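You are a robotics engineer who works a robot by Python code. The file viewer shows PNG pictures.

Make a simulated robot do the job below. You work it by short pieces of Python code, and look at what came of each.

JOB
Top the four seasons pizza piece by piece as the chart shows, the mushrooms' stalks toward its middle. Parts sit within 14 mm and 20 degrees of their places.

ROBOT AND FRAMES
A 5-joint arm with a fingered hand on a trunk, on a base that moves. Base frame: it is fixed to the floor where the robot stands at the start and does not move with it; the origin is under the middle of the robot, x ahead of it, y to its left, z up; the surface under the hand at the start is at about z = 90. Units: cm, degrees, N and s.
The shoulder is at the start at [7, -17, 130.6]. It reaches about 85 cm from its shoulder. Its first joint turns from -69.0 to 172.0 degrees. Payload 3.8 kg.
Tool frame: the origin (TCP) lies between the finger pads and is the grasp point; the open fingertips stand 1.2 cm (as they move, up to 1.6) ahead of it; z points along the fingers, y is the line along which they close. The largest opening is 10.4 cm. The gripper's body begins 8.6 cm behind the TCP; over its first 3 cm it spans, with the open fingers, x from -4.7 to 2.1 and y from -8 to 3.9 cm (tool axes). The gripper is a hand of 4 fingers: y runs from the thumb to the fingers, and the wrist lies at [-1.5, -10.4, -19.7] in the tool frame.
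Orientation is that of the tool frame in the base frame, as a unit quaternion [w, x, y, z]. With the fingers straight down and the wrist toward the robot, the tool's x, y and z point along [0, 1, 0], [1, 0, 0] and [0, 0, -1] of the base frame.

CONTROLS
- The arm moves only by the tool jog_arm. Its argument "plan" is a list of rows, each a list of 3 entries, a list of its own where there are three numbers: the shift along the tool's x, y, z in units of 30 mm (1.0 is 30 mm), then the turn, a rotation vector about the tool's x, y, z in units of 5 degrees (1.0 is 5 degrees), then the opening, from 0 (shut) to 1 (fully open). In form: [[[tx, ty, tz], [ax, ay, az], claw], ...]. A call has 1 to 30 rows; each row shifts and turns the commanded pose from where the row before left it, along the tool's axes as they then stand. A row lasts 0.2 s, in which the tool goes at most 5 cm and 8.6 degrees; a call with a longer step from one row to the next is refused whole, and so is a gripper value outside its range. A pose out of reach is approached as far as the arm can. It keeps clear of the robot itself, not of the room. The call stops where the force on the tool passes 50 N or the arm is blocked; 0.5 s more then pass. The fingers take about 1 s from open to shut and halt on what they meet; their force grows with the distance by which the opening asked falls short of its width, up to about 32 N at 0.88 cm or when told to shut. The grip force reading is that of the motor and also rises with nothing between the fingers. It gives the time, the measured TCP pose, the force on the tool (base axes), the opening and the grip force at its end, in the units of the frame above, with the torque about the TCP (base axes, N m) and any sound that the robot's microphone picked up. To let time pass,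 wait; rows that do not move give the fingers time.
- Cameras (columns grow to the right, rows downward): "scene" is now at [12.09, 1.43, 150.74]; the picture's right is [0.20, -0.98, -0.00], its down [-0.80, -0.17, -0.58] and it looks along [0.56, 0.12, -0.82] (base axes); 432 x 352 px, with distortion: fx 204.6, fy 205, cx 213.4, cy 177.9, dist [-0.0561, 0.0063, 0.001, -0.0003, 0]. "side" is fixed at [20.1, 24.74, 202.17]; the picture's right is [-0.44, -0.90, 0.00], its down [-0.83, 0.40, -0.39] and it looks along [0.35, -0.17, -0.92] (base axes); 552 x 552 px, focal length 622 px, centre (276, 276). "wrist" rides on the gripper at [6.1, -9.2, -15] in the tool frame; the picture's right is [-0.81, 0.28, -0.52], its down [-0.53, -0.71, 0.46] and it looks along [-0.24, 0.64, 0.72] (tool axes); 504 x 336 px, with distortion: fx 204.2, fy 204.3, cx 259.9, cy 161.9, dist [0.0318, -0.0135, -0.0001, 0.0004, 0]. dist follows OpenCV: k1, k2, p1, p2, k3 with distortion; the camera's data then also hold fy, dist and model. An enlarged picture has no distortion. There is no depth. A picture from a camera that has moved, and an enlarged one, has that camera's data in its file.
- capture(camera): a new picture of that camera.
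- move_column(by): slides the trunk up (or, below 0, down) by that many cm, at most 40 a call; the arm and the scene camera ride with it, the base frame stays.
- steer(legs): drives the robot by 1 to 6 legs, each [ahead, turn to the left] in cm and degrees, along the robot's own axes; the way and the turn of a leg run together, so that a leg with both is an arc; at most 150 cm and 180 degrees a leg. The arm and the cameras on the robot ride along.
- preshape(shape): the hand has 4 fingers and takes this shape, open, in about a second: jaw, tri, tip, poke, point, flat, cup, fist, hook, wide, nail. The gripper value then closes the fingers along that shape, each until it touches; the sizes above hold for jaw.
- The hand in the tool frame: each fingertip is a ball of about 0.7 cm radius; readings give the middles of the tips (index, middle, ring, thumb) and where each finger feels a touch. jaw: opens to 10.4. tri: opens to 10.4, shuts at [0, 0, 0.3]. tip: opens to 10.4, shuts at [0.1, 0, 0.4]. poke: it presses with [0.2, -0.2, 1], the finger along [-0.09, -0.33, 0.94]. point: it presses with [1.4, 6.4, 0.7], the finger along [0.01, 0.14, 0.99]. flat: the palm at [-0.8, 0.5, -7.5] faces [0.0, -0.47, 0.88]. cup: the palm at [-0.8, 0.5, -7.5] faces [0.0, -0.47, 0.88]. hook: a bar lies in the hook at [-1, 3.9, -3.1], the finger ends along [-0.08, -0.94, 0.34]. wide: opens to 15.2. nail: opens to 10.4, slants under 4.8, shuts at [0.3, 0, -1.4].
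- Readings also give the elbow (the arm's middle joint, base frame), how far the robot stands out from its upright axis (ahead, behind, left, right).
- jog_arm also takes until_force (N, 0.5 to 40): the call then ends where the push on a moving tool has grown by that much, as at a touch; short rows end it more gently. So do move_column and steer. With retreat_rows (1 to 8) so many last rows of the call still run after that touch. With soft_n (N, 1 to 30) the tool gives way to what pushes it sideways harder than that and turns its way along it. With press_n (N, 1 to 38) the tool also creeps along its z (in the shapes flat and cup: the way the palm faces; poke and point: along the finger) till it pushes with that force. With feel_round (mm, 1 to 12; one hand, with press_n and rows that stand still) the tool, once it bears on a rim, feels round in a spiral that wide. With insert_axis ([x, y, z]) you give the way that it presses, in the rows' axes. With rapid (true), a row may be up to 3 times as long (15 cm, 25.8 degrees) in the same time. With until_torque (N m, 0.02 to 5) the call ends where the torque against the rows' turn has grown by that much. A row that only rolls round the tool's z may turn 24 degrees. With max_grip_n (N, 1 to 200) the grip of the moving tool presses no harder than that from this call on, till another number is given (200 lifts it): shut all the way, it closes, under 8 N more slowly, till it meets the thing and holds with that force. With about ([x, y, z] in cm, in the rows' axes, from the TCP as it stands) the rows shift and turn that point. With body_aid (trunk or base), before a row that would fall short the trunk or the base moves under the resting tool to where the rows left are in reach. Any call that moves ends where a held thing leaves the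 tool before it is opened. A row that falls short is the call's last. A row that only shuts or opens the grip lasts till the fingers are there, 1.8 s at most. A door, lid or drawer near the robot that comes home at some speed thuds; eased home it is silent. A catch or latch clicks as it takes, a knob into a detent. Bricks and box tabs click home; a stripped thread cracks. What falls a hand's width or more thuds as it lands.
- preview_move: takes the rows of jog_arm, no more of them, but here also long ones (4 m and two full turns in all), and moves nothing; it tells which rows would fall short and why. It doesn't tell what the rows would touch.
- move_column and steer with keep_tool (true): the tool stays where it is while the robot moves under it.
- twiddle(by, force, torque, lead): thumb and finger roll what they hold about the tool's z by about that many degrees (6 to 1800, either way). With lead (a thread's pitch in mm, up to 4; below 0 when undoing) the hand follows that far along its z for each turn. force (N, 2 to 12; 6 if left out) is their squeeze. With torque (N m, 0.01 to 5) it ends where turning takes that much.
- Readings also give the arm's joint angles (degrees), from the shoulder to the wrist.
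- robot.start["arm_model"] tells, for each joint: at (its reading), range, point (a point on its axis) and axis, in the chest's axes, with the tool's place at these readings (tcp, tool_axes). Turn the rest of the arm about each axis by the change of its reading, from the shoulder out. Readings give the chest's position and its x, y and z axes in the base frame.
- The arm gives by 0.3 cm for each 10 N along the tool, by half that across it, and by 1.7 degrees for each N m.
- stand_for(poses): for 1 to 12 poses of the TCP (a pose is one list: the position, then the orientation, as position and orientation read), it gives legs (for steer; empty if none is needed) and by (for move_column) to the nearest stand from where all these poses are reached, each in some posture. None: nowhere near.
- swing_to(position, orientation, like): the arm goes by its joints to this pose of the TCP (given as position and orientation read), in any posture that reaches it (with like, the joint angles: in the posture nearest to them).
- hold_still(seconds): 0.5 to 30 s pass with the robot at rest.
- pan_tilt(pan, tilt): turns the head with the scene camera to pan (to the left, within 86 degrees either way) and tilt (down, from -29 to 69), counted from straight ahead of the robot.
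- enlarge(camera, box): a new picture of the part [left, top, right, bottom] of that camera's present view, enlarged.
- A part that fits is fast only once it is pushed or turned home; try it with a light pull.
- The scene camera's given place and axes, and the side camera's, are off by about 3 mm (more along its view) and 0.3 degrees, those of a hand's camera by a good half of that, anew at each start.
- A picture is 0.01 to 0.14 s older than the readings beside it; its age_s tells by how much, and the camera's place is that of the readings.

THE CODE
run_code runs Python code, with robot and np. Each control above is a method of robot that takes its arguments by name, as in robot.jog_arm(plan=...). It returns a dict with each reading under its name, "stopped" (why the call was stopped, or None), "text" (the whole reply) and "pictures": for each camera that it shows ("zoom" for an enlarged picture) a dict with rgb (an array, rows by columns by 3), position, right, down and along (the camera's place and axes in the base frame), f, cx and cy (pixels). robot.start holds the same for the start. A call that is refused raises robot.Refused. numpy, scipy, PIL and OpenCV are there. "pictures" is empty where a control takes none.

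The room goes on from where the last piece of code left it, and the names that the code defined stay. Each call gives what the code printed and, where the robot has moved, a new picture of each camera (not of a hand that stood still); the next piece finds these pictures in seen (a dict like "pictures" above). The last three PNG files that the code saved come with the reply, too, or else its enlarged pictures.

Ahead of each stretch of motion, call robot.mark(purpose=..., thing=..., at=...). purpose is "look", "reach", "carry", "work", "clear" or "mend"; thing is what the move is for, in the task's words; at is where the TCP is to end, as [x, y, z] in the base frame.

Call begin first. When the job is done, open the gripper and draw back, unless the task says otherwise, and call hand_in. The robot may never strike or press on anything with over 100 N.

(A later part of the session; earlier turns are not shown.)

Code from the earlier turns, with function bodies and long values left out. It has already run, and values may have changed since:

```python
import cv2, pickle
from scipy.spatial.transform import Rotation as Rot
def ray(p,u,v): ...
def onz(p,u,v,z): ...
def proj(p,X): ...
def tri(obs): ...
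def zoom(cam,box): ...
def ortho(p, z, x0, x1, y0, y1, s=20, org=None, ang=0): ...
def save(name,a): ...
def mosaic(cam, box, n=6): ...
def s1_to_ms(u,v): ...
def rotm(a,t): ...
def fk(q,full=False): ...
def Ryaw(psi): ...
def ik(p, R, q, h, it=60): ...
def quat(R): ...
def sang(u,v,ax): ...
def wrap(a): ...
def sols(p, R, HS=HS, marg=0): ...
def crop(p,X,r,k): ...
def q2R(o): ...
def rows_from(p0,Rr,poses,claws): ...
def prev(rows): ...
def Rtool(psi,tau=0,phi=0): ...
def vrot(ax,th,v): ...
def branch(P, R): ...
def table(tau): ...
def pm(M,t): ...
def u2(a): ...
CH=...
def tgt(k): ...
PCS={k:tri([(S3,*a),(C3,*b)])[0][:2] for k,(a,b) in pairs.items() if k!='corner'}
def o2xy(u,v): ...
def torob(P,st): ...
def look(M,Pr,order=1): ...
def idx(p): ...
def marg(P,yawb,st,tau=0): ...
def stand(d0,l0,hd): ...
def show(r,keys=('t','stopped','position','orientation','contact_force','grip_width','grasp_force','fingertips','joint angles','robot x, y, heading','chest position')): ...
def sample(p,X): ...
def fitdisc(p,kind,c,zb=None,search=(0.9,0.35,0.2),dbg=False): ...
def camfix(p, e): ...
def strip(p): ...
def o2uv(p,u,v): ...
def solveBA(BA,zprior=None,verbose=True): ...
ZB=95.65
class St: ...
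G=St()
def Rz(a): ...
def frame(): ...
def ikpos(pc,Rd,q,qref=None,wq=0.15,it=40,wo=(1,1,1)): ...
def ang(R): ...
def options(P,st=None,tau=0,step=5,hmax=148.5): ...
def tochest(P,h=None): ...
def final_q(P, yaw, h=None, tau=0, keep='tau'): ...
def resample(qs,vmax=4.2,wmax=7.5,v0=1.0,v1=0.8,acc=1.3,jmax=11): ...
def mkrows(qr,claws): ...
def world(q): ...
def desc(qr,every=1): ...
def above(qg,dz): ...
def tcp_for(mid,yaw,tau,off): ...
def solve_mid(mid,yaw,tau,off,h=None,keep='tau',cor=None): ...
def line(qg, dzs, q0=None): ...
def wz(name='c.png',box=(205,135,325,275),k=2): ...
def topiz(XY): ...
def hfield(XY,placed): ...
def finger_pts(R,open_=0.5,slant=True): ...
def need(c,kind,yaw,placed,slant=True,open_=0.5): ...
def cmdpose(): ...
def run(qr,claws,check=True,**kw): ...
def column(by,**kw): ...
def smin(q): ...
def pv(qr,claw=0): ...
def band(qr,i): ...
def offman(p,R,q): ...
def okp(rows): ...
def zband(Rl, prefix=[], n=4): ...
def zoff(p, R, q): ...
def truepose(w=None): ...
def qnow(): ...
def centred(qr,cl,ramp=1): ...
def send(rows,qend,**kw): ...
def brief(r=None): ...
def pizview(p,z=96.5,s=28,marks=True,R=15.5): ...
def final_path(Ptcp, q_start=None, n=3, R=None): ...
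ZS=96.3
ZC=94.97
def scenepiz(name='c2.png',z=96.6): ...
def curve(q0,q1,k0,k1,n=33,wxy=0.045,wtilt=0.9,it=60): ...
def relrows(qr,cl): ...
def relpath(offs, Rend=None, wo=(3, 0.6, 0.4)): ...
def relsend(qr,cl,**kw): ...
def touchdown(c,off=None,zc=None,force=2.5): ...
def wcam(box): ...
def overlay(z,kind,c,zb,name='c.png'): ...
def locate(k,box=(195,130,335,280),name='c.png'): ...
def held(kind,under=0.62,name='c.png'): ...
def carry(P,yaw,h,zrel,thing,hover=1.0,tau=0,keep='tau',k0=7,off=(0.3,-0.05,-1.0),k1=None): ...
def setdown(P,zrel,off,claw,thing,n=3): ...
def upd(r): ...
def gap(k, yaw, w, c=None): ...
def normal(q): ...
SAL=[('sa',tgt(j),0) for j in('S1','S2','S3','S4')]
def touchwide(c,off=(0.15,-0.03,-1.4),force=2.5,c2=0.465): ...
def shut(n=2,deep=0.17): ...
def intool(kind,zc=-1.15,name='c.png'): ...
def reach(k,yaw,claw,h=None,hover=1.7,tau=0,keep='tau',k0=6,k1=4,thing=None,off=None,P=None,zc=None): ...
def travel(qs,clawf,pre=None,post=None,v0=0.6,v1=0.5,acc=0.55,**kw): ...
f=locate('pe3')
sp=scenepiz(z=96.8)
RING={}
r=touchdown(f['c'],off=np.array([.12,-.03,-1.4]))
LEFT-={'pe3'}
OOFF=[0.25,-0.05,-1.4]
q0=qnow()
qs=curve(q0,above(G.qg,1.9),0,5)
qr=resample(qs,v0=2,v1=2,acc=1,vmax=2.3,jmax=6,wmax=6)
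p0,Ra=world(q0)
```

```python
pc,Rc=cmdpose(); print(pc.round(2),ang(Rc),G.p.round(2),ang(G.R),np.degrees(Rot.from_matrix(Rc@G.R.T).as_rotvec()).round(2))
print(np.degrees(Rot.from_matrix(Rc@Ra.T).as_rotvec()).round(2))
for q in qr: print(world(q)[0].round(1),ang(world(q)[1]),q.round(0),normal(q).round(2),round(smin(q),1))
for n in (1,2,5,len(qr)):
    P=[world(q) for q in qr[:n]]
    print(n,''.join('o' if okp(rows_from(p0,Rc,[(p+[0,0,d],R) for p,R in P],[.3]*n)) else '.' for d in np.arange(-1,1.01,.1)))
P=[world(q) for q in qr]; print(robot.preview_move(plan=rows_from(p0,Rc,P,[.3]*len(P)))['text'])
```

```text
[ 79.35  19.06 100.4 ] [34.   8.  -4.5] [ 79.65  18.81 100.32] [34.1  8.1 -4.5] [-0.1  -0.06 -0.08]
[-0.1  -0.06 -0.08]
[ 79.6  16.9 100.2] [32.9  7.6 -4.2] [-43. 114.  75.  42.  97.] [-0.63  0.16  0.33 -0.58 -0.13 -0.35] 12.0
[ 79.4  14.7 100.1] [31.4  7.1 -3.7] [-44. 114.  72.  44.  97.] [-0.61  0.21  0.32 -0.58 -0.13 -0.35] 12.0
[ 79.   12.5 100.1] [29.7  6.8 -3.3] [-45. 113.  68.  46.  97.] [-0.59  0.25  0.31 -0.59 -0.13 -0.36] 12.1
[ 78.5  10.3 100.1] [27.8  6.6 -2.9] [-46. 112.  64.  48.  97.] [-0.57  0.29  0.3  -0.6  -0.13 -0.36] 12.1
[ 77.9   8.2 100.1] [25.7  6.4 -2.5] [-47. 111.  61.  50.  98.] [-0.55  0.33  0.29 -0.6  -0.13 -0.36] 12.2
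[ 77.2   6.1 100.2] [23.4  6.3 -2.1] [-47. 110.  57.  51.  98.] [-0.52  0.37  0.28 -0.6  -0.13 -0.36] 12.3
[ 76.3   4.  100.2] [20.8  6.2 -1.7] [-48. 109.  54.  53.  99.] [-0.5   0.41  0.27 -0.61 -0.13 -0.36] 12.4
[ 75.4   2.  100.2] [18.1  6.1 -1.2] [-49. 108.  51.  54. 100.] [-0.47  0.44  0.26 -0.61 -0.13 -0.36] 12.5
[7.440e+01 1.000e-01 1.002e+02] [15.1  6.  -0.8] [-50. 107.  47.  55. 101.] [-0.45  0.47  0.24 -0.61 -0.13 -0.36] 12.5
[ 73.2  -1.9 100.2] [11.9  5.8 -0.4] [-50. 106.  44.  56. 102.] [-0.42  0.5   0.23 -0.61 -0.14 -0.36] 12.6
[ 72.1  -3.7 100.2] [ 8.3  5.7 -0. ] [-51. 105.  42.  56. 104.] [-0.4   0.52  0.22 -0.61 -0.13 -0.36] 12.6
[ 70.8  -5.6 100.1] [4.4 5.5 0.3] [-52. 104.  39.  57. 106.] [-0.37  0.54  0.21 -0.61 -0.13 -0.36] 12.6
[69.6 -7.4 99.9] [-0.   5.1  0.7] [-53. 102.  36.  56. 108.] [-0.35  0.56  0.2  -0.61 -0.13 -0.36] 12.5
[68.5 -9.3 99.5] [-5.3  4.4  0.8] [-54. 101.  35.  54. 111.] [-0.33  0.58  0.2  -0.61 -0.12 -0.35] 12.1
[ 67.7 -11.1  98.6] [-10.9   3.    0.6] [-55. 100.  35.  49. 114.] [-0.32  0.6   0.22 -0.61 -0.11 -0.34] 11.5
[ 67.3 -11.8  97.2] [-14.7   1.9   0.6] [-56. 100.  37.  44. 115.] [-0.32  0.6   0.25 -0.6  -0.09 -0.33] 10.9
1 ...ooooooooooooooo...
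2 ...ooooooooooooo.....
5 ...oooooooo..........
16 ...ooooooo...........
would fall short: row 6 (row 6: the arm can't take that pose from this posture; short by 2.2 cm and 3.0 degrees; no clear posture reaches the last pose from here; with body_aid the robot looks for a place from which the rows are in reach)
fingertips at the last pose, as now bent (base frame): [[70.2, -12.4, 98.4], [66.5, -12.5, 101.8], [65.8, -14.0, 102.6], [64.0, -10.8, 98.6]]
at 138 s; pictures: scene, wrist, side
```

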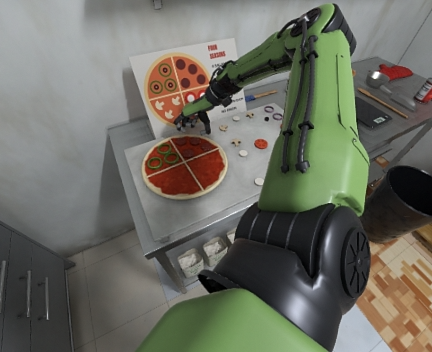

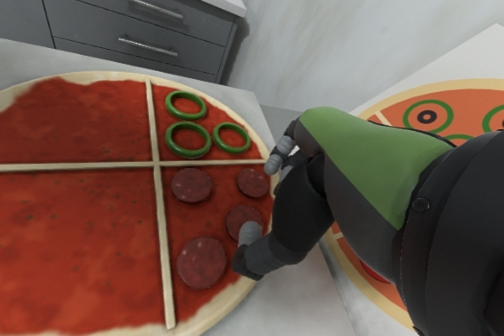

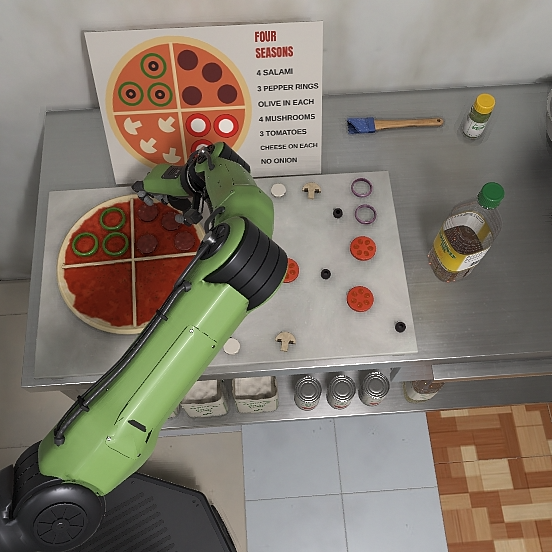

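```python
P=[world(q) for q in qr]
for ramp,n in ((1,8),(4,4),(4,8),(4,16),(8,16)):
    s=''
    for d in np.arange(-2.4,1.21,.2):
        s+='o' if okp(rows_from(p0,Rc,[(p+[0,0,d*min(1,(i+1)/ramp)],R) for i,(p,R) in enumerate(P[:n])],[.3]*n)) else '.'
    print(ramp,n,s)
print('from commanded pose')
for ramp,n in ((1,16),(4,16)):
    s=''
    for d in np.arange(-2.4,1.21,.2):
        s+='o' if okp(rows_from(pc,Rc,[(p+[0,0,d*min(1,(i+1)/ramp)],R) for i,(p,R) in enumerate(P[:n])],[.3]*n)) else '.'
    print(ramp,n,s)
# still rows with growing offset
for step in (0.1,-0.1):
    t=robot.preview_move(plan=[[list(Rc.T@[0,0,step]/3),[0,0,0],.3]]*30)['text']; print(step,t[:230])
```

```text
1 8 .........ooo.......
4 4 .......ooooooo.....
4 8 .......ooooo.......
4 16 .......ooooo.......
8 16 .....ooooooo.......
from commanded pose
1 16 ............ooooo..
4 16 ............ooooo..
0.1 would fall short: row 4, 11, 21 (row 4: the arm can't take that pose from this posture; short by 0.3 cm and 0.0 degrees; no clear posture reaches the last pose from here; with body_aid the robot looks for a place from which the ro
-0.1 would fall short: row 15 (row 15: the arm can't take that pose from this posture; short by 0.3 cm and 0.0 degrees; no clear posture reaches the last pose from here; with body_aid the robot looks for a place from which the rows are
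at 138 s; pictures: scene, wrist, side
```

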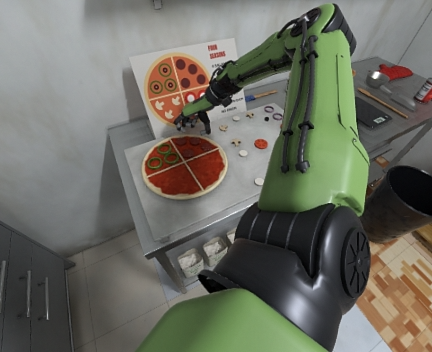

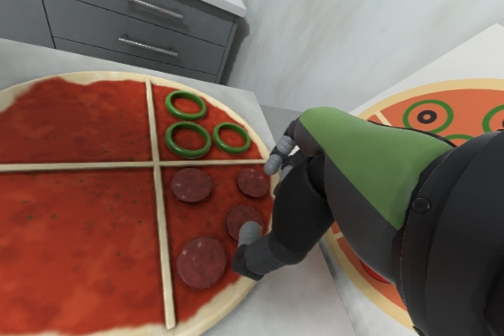

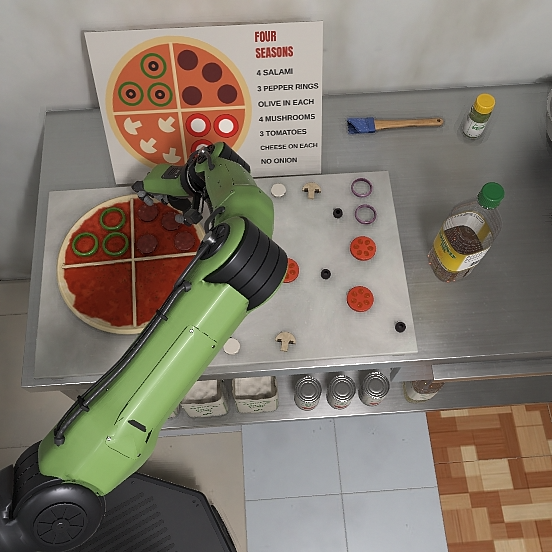

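```python
def travel(qs,clawf,v0=0.7,v1=0.6,acc=0.75,**kw):
    best=None;t=None
    for vm,jm,wm in ((3.3,7.5,7.5),(2.7,6,6.5),(2.3,5,5.5)):
        qr=list(resample(qs,v0=v0,v1=v1,acc=acc,vmax=vm,jmax=jm,wmax=wm)); n=len(qr)
        cl=[clawf((i+1)/n) if callable(clawf) else clawf for i in range(n)]
        if len(qr)>30: t='too many rows %d'%len(qr); continue
        rows,wd,t=centred(qr,cl,ramp=2)
        if rows and (best is None or wd>best[1]+.1): best=(rows,wd,qr[-1],G.band,cl)
        if rows and wd>=0.40: break
    if best is None or best[1]<0.2: raise RuntimeError(str(t)+str(best and best[1]))
    G.band=best[3]; r=send(best[0],best[2],**kw)
    if G.short and not r['stopped'] and kw.get('_again',0)==0:
        print('   fell short:',G.short[0][:110])
        i=int(np.argmin([np.linalg.norm(world(q)[0]-G.p)+.1*np.abs(q-G.q).max() for q in qs])); rest=qs[min(i+1,len(qs)-2):]
        G.tries=getattr(G,'tries',0)+1
        if G.tries<=2:
            w=np.clip(1-np.arange(len(rest))/12,0,1)[:,None]; rest=rest+(qnow()-rest[0])*w; rest[-1]=qs[-1]
            pc,_=cmdpose(); G.p=(G.p+pc)/2
            r=travel(rest,best[4][-1],v0,v1,acc,**kw)
    G.tries=0
    return r
G.p=(G.p+pc)/2
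reach('ol1',-15,0.27,thing='olive',off=OOFF,zc=95.27,hover=1.9,k0=0,k1=5)
f=locate('ol1',box=(205,140,325,260)); sp=scenepiz(z=96.8)
```

```text
goal ol1 [-56.  99.  40.  38. 114.] [-15.8  -0.   -0. ]
   path {'tilt': 9.3, 'len': 34.7, 'D': 33.0, 'dmax': 69.0, 'zmax': 100.4}
t 141.5 p [ 67.18 -11.71  96.84] ang [-14.2   2.    0.4] F [0.0, -0.3, 0.5] w 2.84 gf 0.0 h 125.8 err [-0.15  0.11 -0.33] band [-0.57  0.03] z0 0.17
    tips [0.23, 2.09, -1.31] [0.29, -2.15, -1.52] touch None
seen ol1 [-0.01 -0.04] dr -0.11 n 38 in tool [0.1  0.13 1.19]
at 142 s; pictures: scene, wrist, side, c.png, c2.png
```

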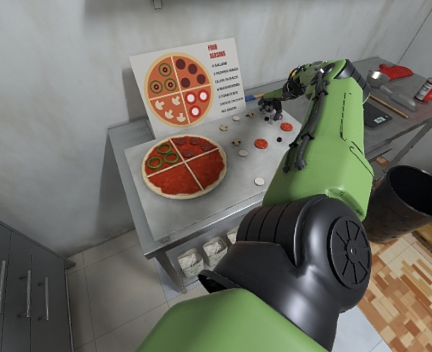

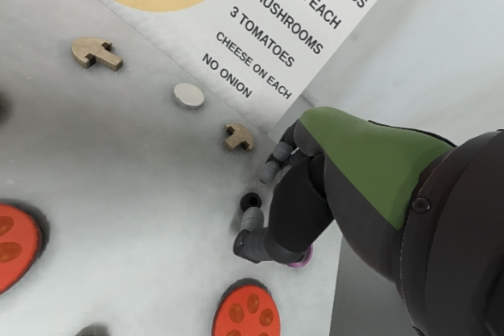

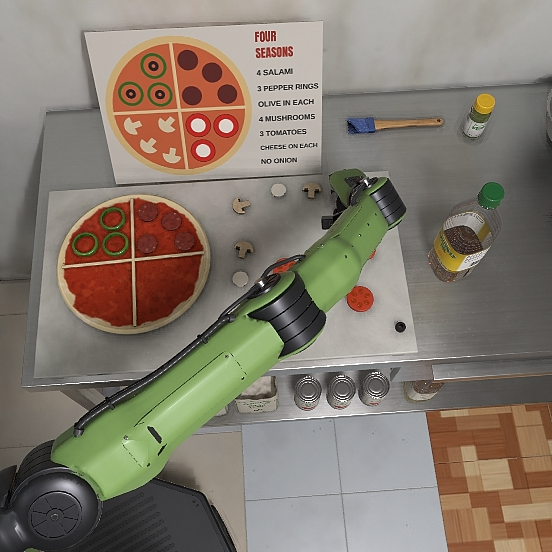

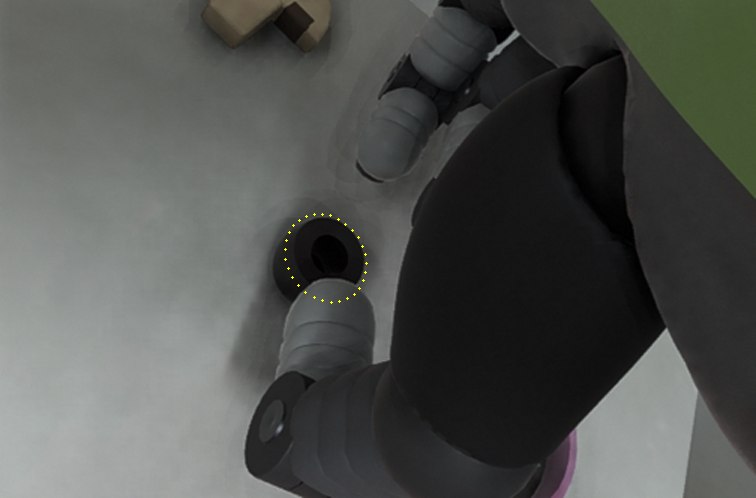

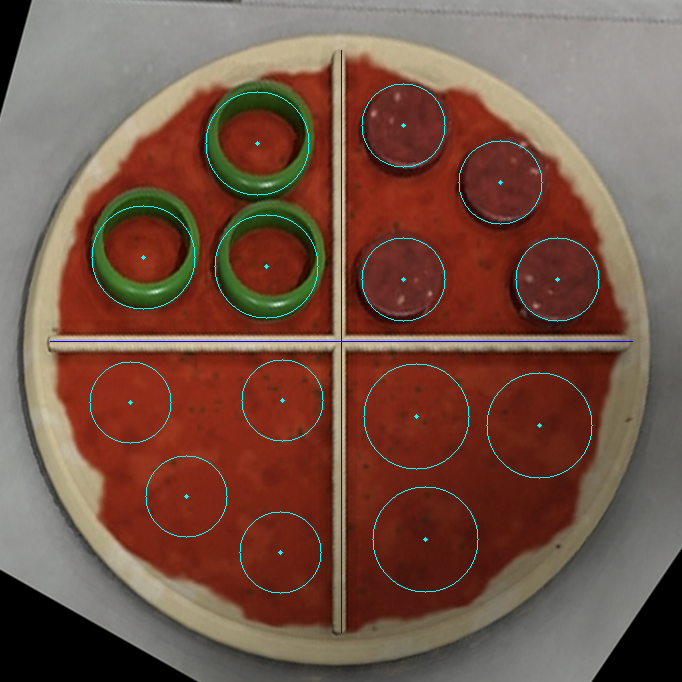

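```python
def olive(k,c=None,zb=None,name='c.png'):
    zb=ZB if zb is None else zb; c=PCS[k] if c is None else c
    u,v=proj(robot.capture(camera='wrist')['pictures']['wrist'],[*c,zb+.7])[0]
    z=wcam((u-42,v-28,u+42,v+28)); img=z['rgb'].astype(np.float32).mean(2)
    # score: model silhouette of a barrel against the dark blob
    th=np.radians(np.arange(0,360,10)); prof=[(0,.75),(.3,.93),(.68,1.0),(1.05,.93),(1.35,.75)]
    dark=cv2.GaussianBlur(img,(0,0),1.0); bg=np.median(dark[:, :120]); m=(dark<0.52*bg).astype(np.float32)
    def hull(cc):
        P=np.vstack([np.c_[cc[0]+r_*np.cos(th),cc[1]+r_*np.sin(th),np.full(36,zb+h_)] for h_,r_ in prof]); return cv2.convexHull(proj(z,P).astype(np.float32))[:,0]
    gx,gy=cv2.Sobel(dark,cv2.CV_32F,1,0),cv2.Sobel(dark,cv2.CV_32F,0,1); best=[]
    for dx in np.arange(-.4,.41,.025):
        for dy in np.arange(-.4,.41,.025):
            Hh=hull(c+[dx,dy]); n_=Hh-Hh.mean(0); n_/=np.linalg.norm(n_,axis=1)[:,None]; ok_=n_[:,1]<0.35
            xy=(Hh-.5)[None].astype(np.float32); g=(cv2.remap(gx,xy[...,0],xy[...,1],1)*n_[:,0]+cv2.remap(gy,xy[...,0],xy[...,1],1)*n_[:,1])[0]
            best.append((np.minimum(g[ok_],40).mean(),dx,dy))
    s,dx,dy=max(best); cc=c+[dx,dy]
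    im=np.ascontiguousarray(np.clip(cv2.resize(z['rgb'],None,fx=1.5,fy=1.5,interpolation=cv2.INTER_CUBIC)*1.8,0,255).astype(np.uint8))
    for u,v in hull(cc): cv2.circle(im,(int(u*1.5),int(v*1.5)),1,(255,255,0),-1)
    for u,v in proj(z,np.c_[cc[0]+.38*np.cos(th),cc[1]+.38*np.sin(th),np.full(36,zb+1.35)]): cv2.circle(im,(int(u*1.5),int(v*1.5)),1,(0,255,255),-1)
    save(name,im); print('olive',np.round([dx,dy],2),round(s,1),'in tool',(G.R.T@(np.r_[cc,zb]-G.p)).round(2)); return cc
cc=olive('ol1')
```

```text
olive [-0.2   0.18] 30.6 in tool [ 0.26 -0.11  1.2 ]
at 142 s; pictures: c.png
```

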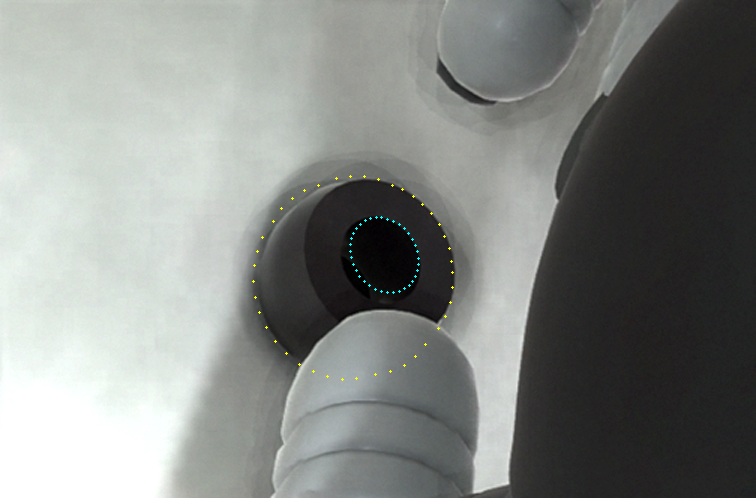

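```python
def lower(c,off,z,n=4):
    Rg=fk(G.qg)[1]; Rw=Rz(G.st[2])@Rg
    d=np.r_[(np.r_[c,0]-Rw@np.array(off)-G.p)[:2],z-G.p[2]]
    offs=[d*[min(1,2*s),min(1,2*s),1-(1-s)**1.5] for s in np.arange(1,n+1)/n]
    r=relsend(relpath(offs,Rg),G.claw); print('down',G.p.round(2),ang(G.R),r['contact_force'],'piece in tool',(G.R.T@(np.r_[c,ZB+.7]-G.p)).round(2),G.short)
for k in('P1','P2','P3'):
    g=fitdisc(sp,'pe',tgt(k),zb=ZS); RING[k]=g['c']; print(k,np.round(np.array(topiz(g['c']))-CH[k],2),g['n'])
lower(cc,[.27,-.05,-1.4],95.2)
shut(2,deep=0); z=wz('c.png',box=(215,160,299,236),k=1.5)
robot.mark(purpose='carry',thing='olive',at=[*RING['P2'],96.55])
r=relsend(relpath([np.array([0,0,.5]),np.array([0,0,1.1])]),0); brief(); z=wz('c2.png',box=(215,160,299,236),k=1.5)
```

```text
P1 [0.12 0.18] 65
P2 [0.13 0.51] 71
P3 [0.21 0.38] 63
down [ 67.11 -11.7   95.24] [-15.2   0.4   0.1] [-0.4, -0.7, 0.0] piece in tool [ 0.32 -0.05 -1.11] []
t 144.2 p [ 67.13 -11.69  95.27] ang [-15.1   0.4   0.1] F [-0.8, -0.5, -0.2] w 1.52 gf 2.1 h 125.8 err [-0.01 -0.04 -0.12] band [-0.57  0.03] z0 0.05
    tips [0.26, 1.44, -1.46] [0.18, -1.7, -1.45] touch [[0.26, 0.7, -1.32], None, None, [0.15, -1.13, -1.42]]
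t 145.6 p [ 67.11 -11.72  96.29] ang [-14.3   1.5   0.1] F [-0.2, 1.0, -0.5] w 1.46 gf 2.4 h 125.8 err [-0.02 -0.04 -0.12] band [-0.57  0.03] z0 0.15
    tips [0.24, 1.38, -1.31] [0.18, -1.7, -1.45] touch [[0.17, 0.89, -1.32], None, None, [0.12, -1.11, -1.22]]
at 146 s; pictures: scene, wrist, side, c.png, c2.png
```

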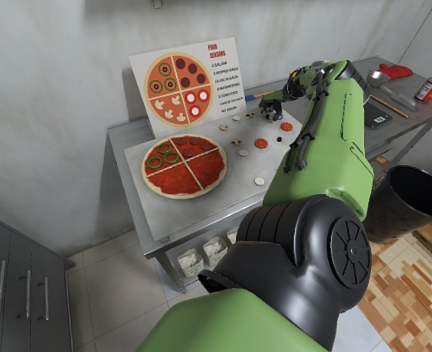

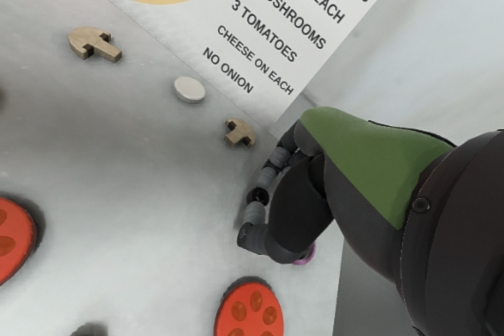

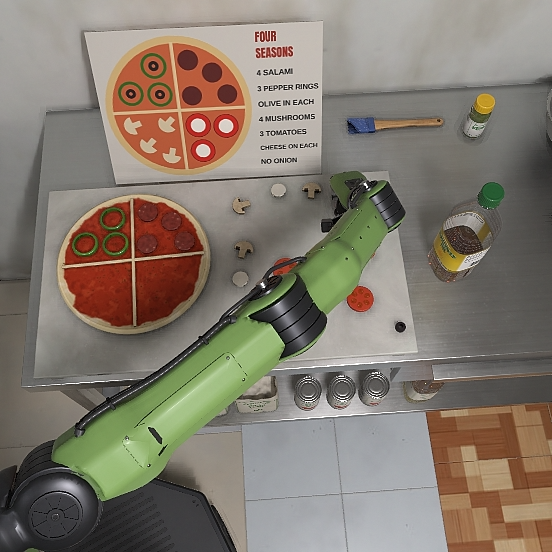

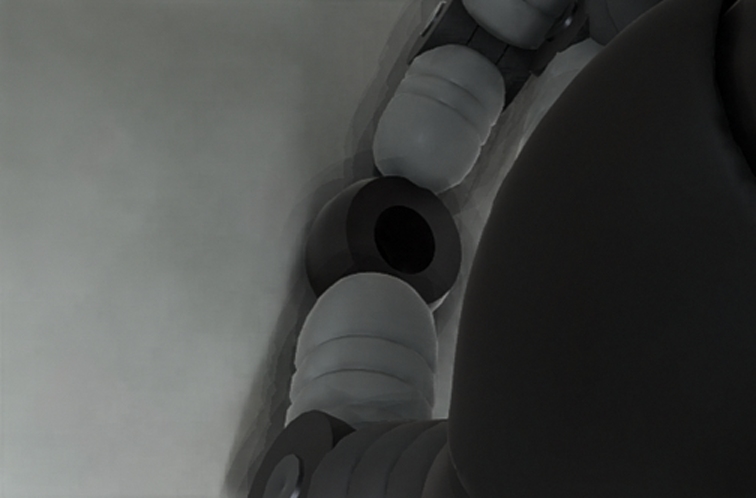

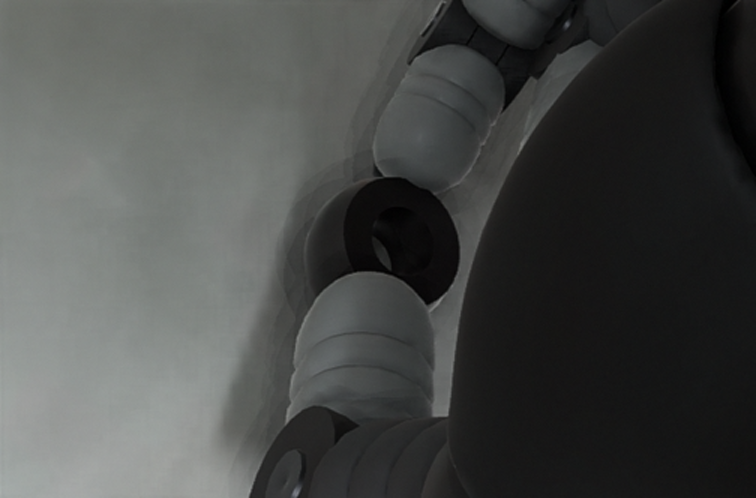

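```python
LEFT-={'ol1'}
carry(RING['P2'],8,None,96.6,'olive',off=(0.27,-0.12,-1.2),k0=6,k1=3.5,hover=1.1,keep='both')
def ringw(k,name='c.png'):
    z=wcam((190,130,340,280)); g=fitdisc(z,'pe',RING[k],zb=ZS,search=(0.6,0.3,0.15)); overlay(z,'pe',g and g['c'],ZS,name)
    print('ring',k,(g['c']-RING[k]).round(2),round(g['dr'],2),g['n'],'in tool',(G.R.T@(np.r_[g['c'],ZS]-G.p)).round(2)); return g
g=ringw('P2')
```

```text
goal [-50. 143. 112. -17. 139.] [ 8.  -0.5  0. ]
   path {'tilt': 8.7, 'len': 51.6, 'D': 48.5, 'dmax': 69.5, 'zmax': 100.6}
   fell short: row 10 (row 10: the arm can't take that pose from this posture; short by 1.7 cm and 1.0 degrees)
t 151.9 p [82.73 34.13 97.8 ] ang [ 8.8  0.6 -0.9] F [0.4, 0.4, 0.3] w 1.45 gf 1.8 h 125.8 err [ 0.22 -0.19  0.11] band [-0.15  0.45] z0 0.12
    tips [0.24, 1.38, -1.31] [0.18, -1.7, -1.45] touch [[0.14, 0.79, -1.26], None, None, [0.04, -1.17, -1.25]]
ring P2 [-0.13  0.02] 0.06 48 in tool [ 0.52 -0.46  1.5 ]
at 152 s; pictures: scene, wrist, side, c.png
```

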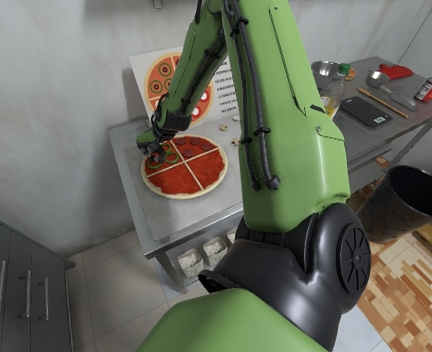

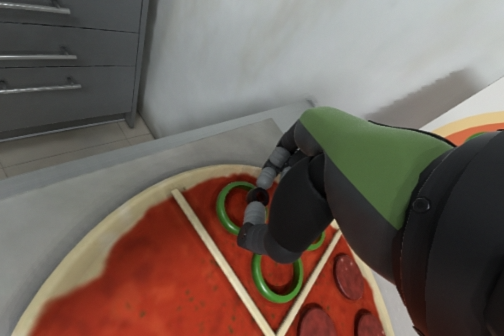

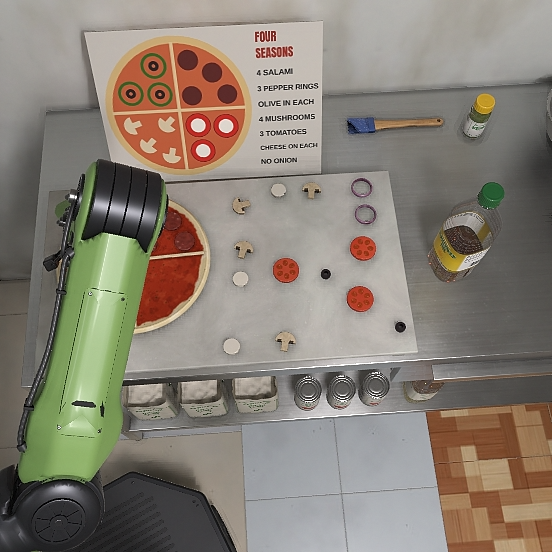

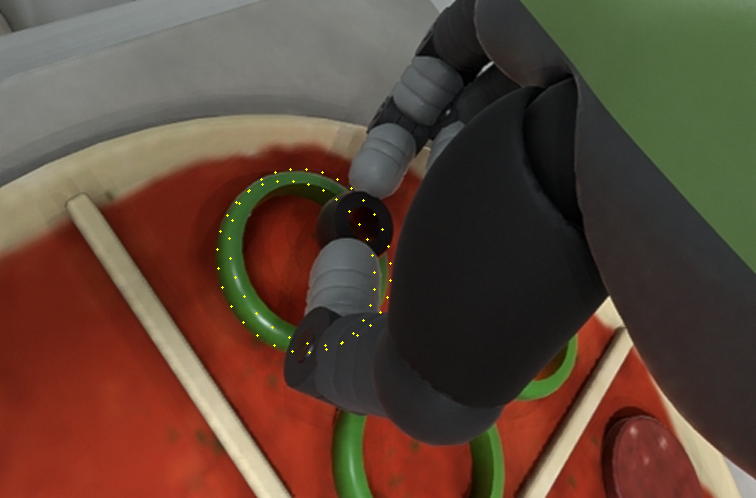

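```python
def softdown(P,zlo,off,claw,thing,force=1.5,zfine=None):
    Rg=fk(G.qg)[1]; Rw=Rz(G.st[2])@Rg; zfine=zlo+0.5 if zfine is None else zfine
    d=(np.r_[P,0]-Rw@np.array(off)-G.p)[:2]; H=G.p[2]
    zs=list(np.linspace(H,zfine,max(2,int(np.ceil((H-zfine)/.5)))+1)[1:])+list(np.arange(zfine-.12,zlo-.01,-0.12))
    r=relsend(relpath([np.r_[d*min(1,(i+1)/2),z-H] for i,z in enumerate(zs)],Rg),0,until_force=force)
    print('down',G.p.round(2),ang(G.R),r['contact_force'],r['grip_width'],r.get('touch'),str(r['stopped'])[:20],G.short)
    robot.mark(purpose='clear',thing=thing,at=[float(x) for x in G.p])
    r=upd(robot.jog_arm(plan=[[[0,0,0],[0,0,0],claw]])); G.claw=claw; brief()
softdown(g['c']-0.1*u2(8),96.35,[.27,-.12,-1.2],0.25,'olive',zfine=96.95); z=wz('c.png',k=1.5)
```

```text
down [82.42 34.38 96.63] [ 8.5 -0.5 -0.2] [-0.5, -0.1, 1.0] 1.46 [[0.33, 1.08, -0.99], None, None, [0.08, -1.11, -1.21]] stopped in row 7: th []
t 155.1 p [82.29 34.37 96.52] ang [ 7.9 -0.5 -0.3] F [-0.8, 0.5, 3.1] w 2.88 gf 2.0 h 125.8 err [0.14 0.06 0.16] band [-0.15  0.45] z0 0.15
    tips [0.24, 2.03, -1.43] [0.12, -2.36, -1.52] touch [[0.59, 1.53, -0.74], None, None, [0.21, -2.28, -0.71]]
at 155 s; pictures: scene, wrist, side, c.png
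```

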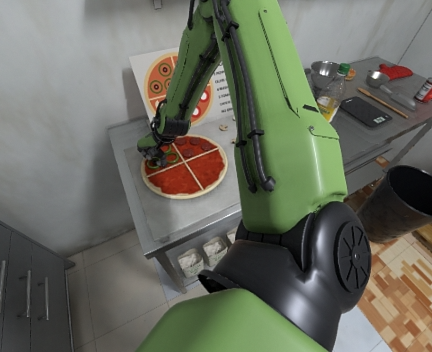

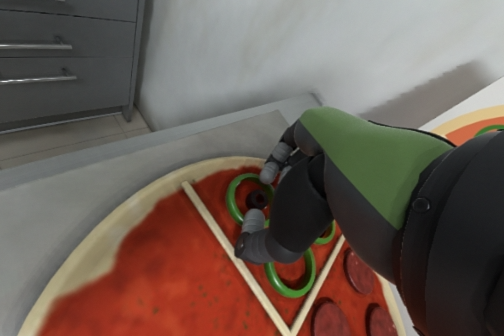

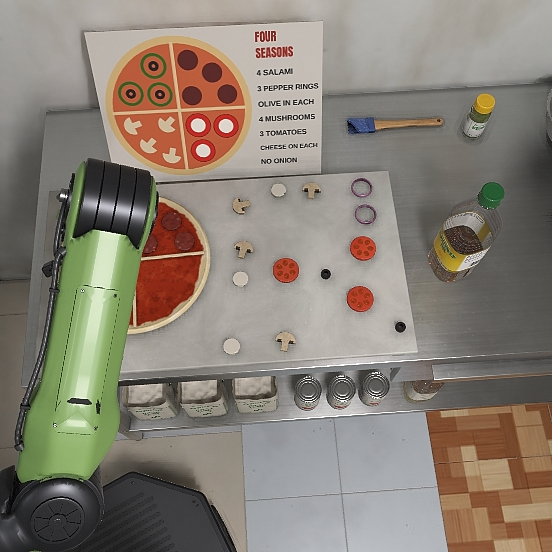

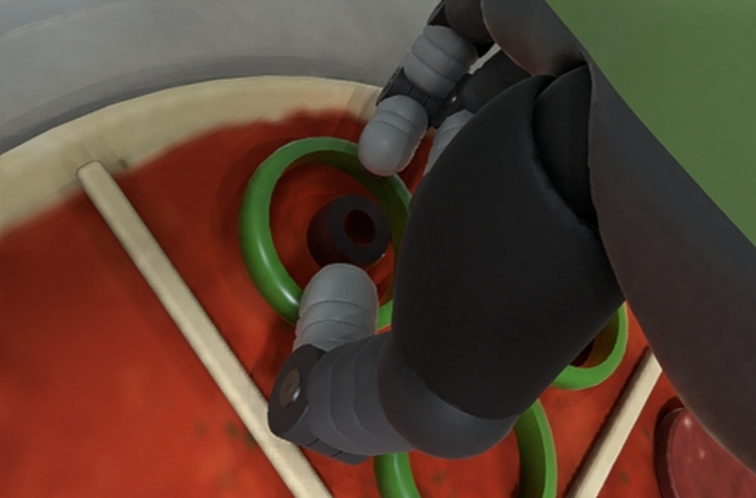

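```python
G.claw=0.25
reach('ol2',55,0.25,thing='olive',off=OOFF,zc=95.22,hover=1.9,k0=7,k1=5)
cc=olive('ol2'); sp=scenepiz(z=97.2)
```

```text
goal ol2 [-61.  96.  33.  85.  52.] [54.5 -0.   0. ]
   path {'tilt': 10.8, 'len': 49.4, 'D': 45.4, 'dmax': 64.5, 'zmax': 101.4}
t 156.1 p [82.22 34.39 96.64] ang [ 9.2 -0.4  0.2] F [-0.6, -0.1, 1.0] w 2.64 gf 0.1 h 125.8 err [25.   37.83 -0.48] band [-1.05 -0.51] z0 0.18
    tips [0.24, 2.03, -1.43] [0.16, -2.03, -1.51] touch [[0.65, 1.68, -0.59], None, None, None]
    !! stopped in row 3 the held thing left the tool; the commanded pose is now the measured one
Traceback (most recent call last):
  File "code80", line 3, in <module>
    reach('ol2',55,0.25,thing='olive',off=OOFF,zc=95.22,hover=1.9,k0=7,k1=5)
    ~~~~~^^^^^^^^^^^^^^^^^^^^^^^^^^^^^^^^^^^^^^^^^^^^^^^^^^^^^^^^^^^^^^^^^^^
  File "code66", line 14, in reach
    if G.short or r['stopped']: brief(); raise RuntimeError('reach stopped')
                                         ^^^^^^^^^^^^^^^^^^^^^^^^^^^^^^^^^^^
RuntimeError: reach stopped
at 156 s; pictures: scene, wrist, side
```

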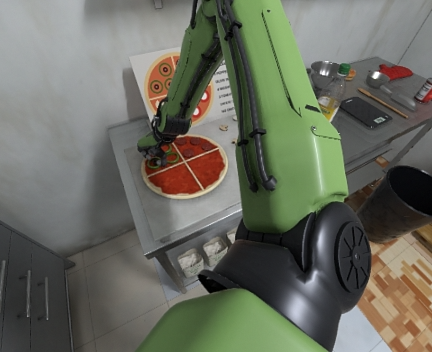

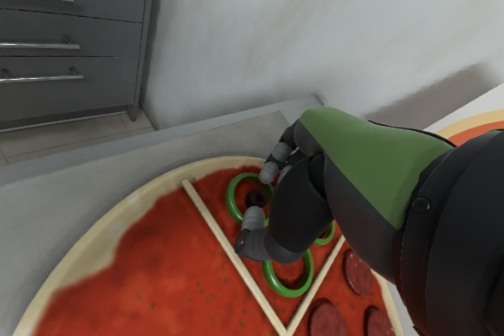

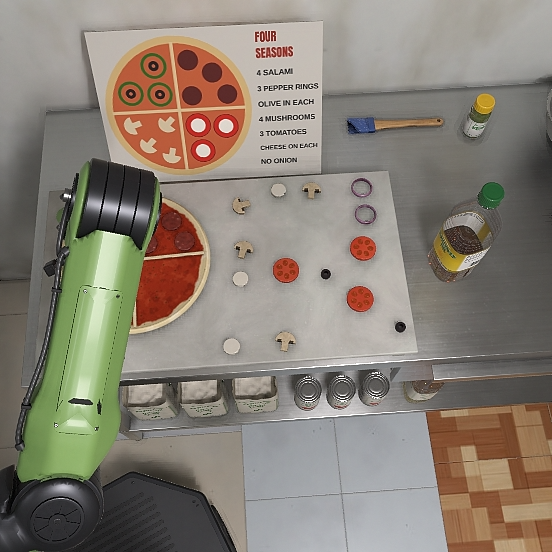

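```python
z=wz('c3.png',k=1.5)
reach('ol2',55,0.25,thing='olive',off=OOFF,zc=95.22,hover=1.9,k0=7,k1=5)
cc=olive('ol2'); sp=scenepiz(z=97.2)
```

```text
goal ol2 [-61.  96.  33.  85.  52.] [54.5 -0.   0. ]
   path {'tilt': 10.8, 'len': 49.4, 'D': 45.3, 'dmax': 64.4, 'zmax': 101.5}
t 161.4 p [56.82 -3.61 96.85] ang [54.8  0.9 -1.2] F [0.0, -0.3, 0.0] w 2.64 gf 0.1 h 125.8 err [-0.4  -0.17 -0.27] band [-0.75  0.09] z0 0.28
    tips [0.26, 2.03, -1.44] [0.16, -2.03, -1.51] touch None
olive [-0.17 -0.22] 40.0 in tool [0.01 0.01 1.2 ]
at 161 s; pictures: scene, wrist, side, c3.png, c.png, c2.png
```

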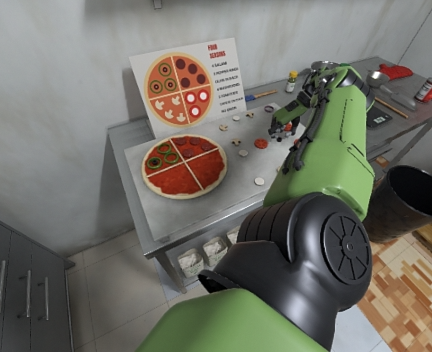

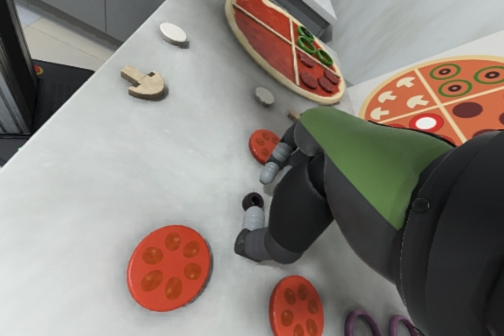

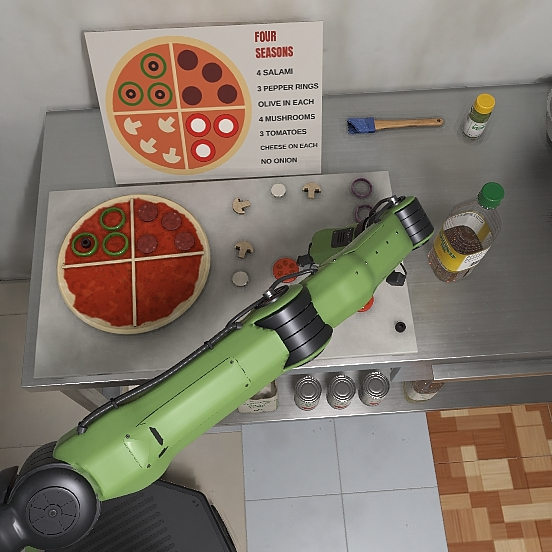

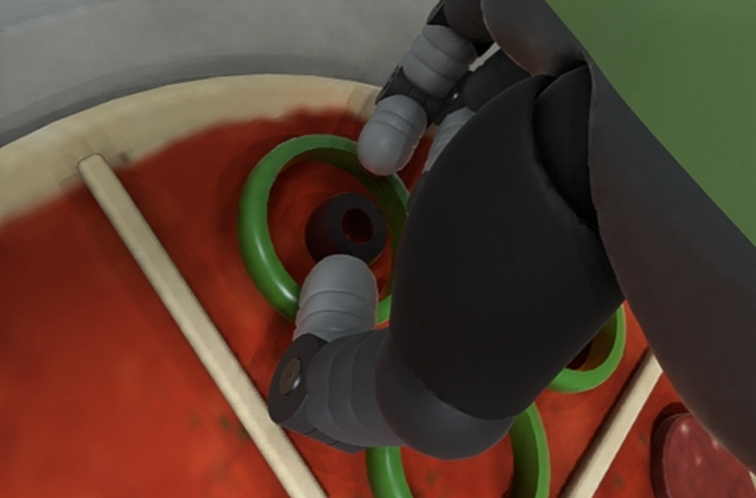

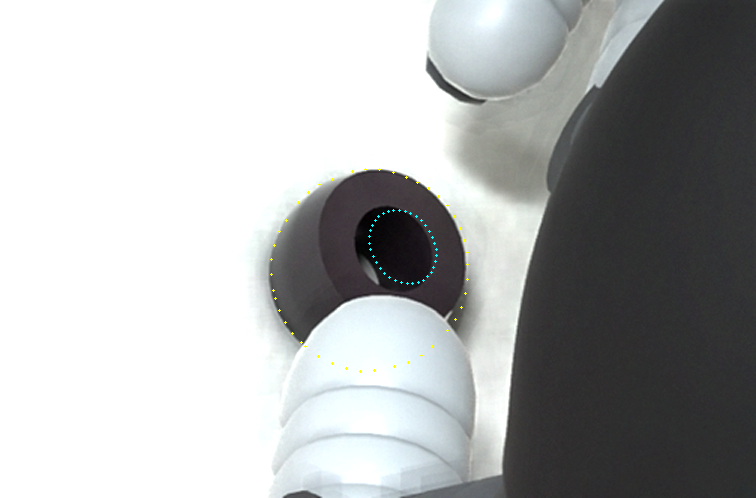

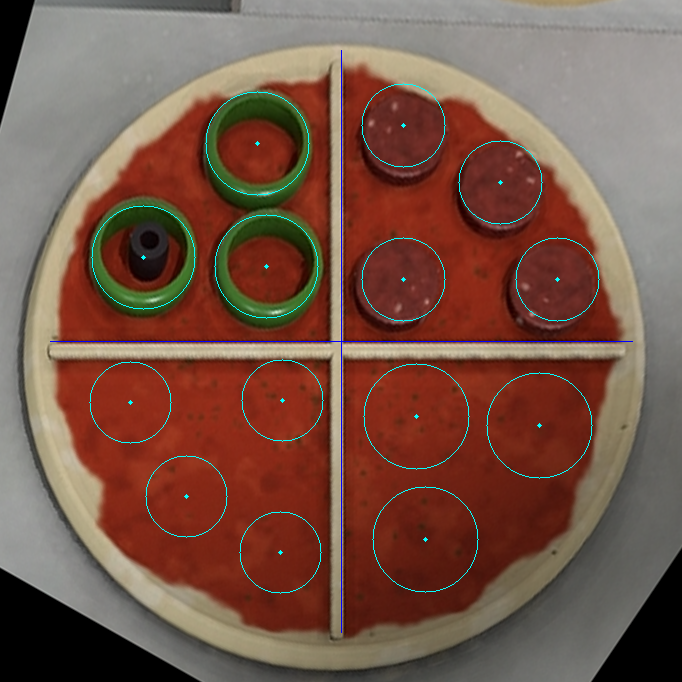

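```python
ZS=96.38
lower(cc,[.25,-.08,-1.4],95.2)
shut(2,deep=0); z=wz('c3.png',box=(215,160,299,236),k=1.5); assert 1.3<G.r['grip_width']<1.9
LEFT-={'ol2'}
carry(RING['P3'],28,None,96.72,'olive',off=(0.27,-0.12,-1.2),k0=7,k1=3.5,hover=1.0)
g=ringw('P3')
```

```text
down [57.18 -3.48 95.06] [54.6  0.2  0.2] [-0.5, -0.5, 0.2] piece in tool [ 0.25 -0.28 -1.29] []
t 163.9 p [57.19 -3.49 95.09] ang [54.6  0.2  0.2] F [-0.1, 0.5, 0.9] w 1.44 gf 1.4 h 125.8 err [ 0.11  0.16 -0.42] band [-0.75  0.09] z0 0.26
    tips [0.27, 1.41, -1.32] [0.36, -1.56, -1.49] touch [[0.07, 0.8, -1.18], None, None, [0.32, -1.0, -1.47]]
goal [-45. 126. 104.   4. 107.] [27.8 -0.   0. ]
   path {'tilt': 10.0, 'len': 43.2, 'D': 39.9, 'dmax': 63.7, 'zmax': 100.5}
   fell short: row 5 (row 5: the arm is stretched; short by 1.0 cm and 1.0 degrees)
t 170.0 p [80.13 29.18 97.63] ang [29.   1.6 -1.8] F [0.6, 0.7, 0.0] w 1.41 gf 2.2 h 125.8 err [-0.01 -0.03 -0.09] band [-0.39  0.27] z0 0.05
    tips [0.29, 1.33, -1.37] [0.31, -1.74, -1.45] touch [[0.36, 0.65, -1.46], None, None, [0.33, -1.06, -1.47]]
ring P3 [-0.21  0.01] 0.07 37 in tool [ 0.37 -0.31  1.25]
at 170 s; pictures: scene, wrist, side, c3.png, c.png
```

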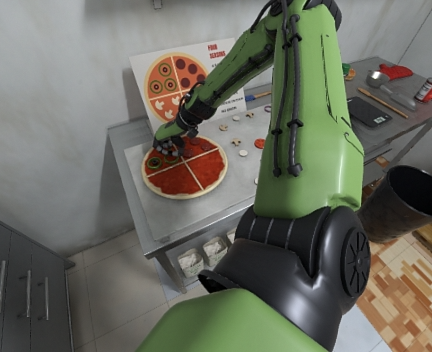

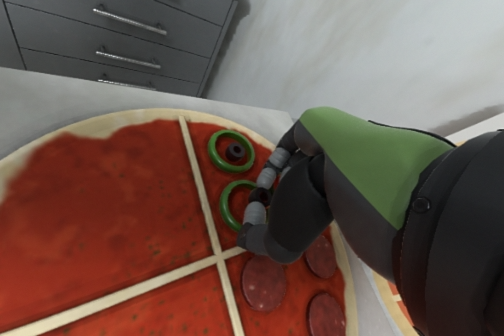

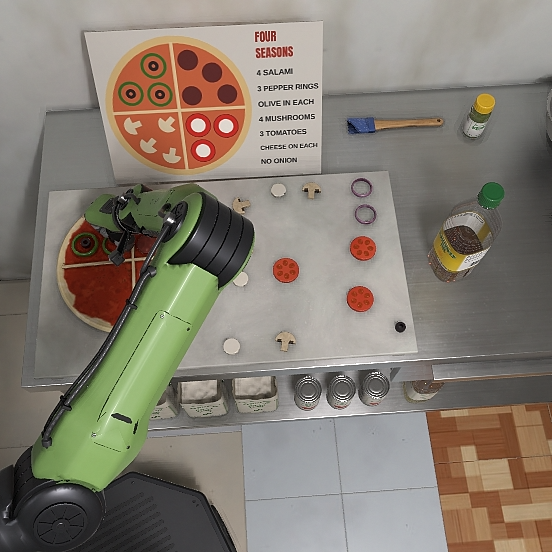

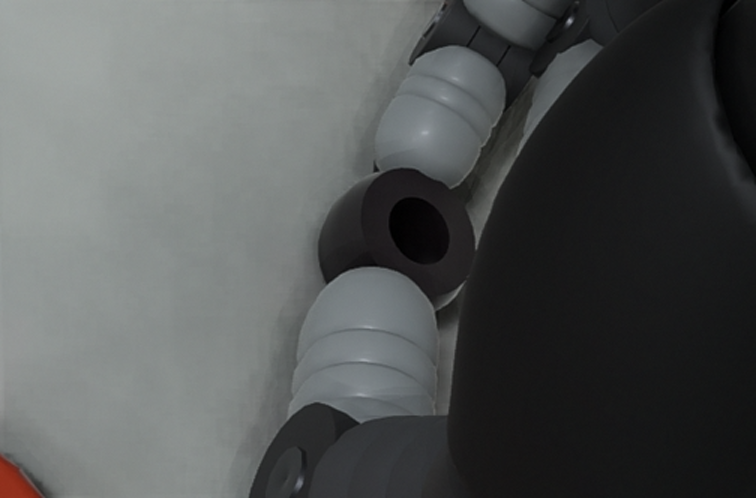

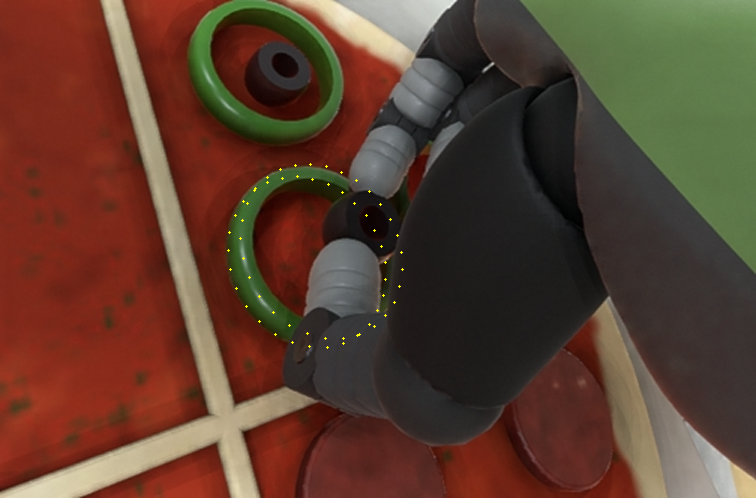

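```python
setdown(g['c'],96.75,[.12,-.12,-1.2],0.25,'olive'); z=wz('c3.png',k=1.5)
reach('ol3',24,0.25,thing='olive',off=OOFF,zc=95.22,hover=1.9,k0=7,k1=5)
cc=olive('ol3'); sp=scenepiz(z=96.8)
```

```text
down [79.95 29.38 96.67] [28.8  0.8 -0.3] [0.0, 0.2, 0.7] 1.41 []
t 172.2 p [79.93 29.41 96.68] ang [28.9  0.8 -0.3] F [-0.5, -1.2, 0.3] w 2.53 gf 0.1 h 125.8 err [ 0.08  0.03 -0.12] band [-0.39  0.27] z0 0.28
    tips [0.18, 1.97, -1.26] [0.31, -2.16, -1.47] touch None
goal ol3 [-57.  80.  12.  90.  63.] [23.4 -0.   0. ]
   path {'tilt': 14.9, 'len': 58.9, 'D': 55.2, 'dmax': 62.7, 'zmax': 101.6}
t 178.8 p [ 42.06 -10.74  97.29] ang [23.8  0.8  0. ] F [0.5, 0.4, 0.0] w 2.53 gf 0.1 h 125.8 err [-0.02 -0.01  0.17] band [-0.6  0. ] z0 -0.06
    tips [0.18, 1.97, -1.26] [0.31, -2.16, -1.47] touch None
olive [-0.2  -0.05] 38.5 in tool [ 0.26 -0.23  1.65]
at 179 s; pictures: scene, wrist, side, c3.png, c.png, c2.png
```

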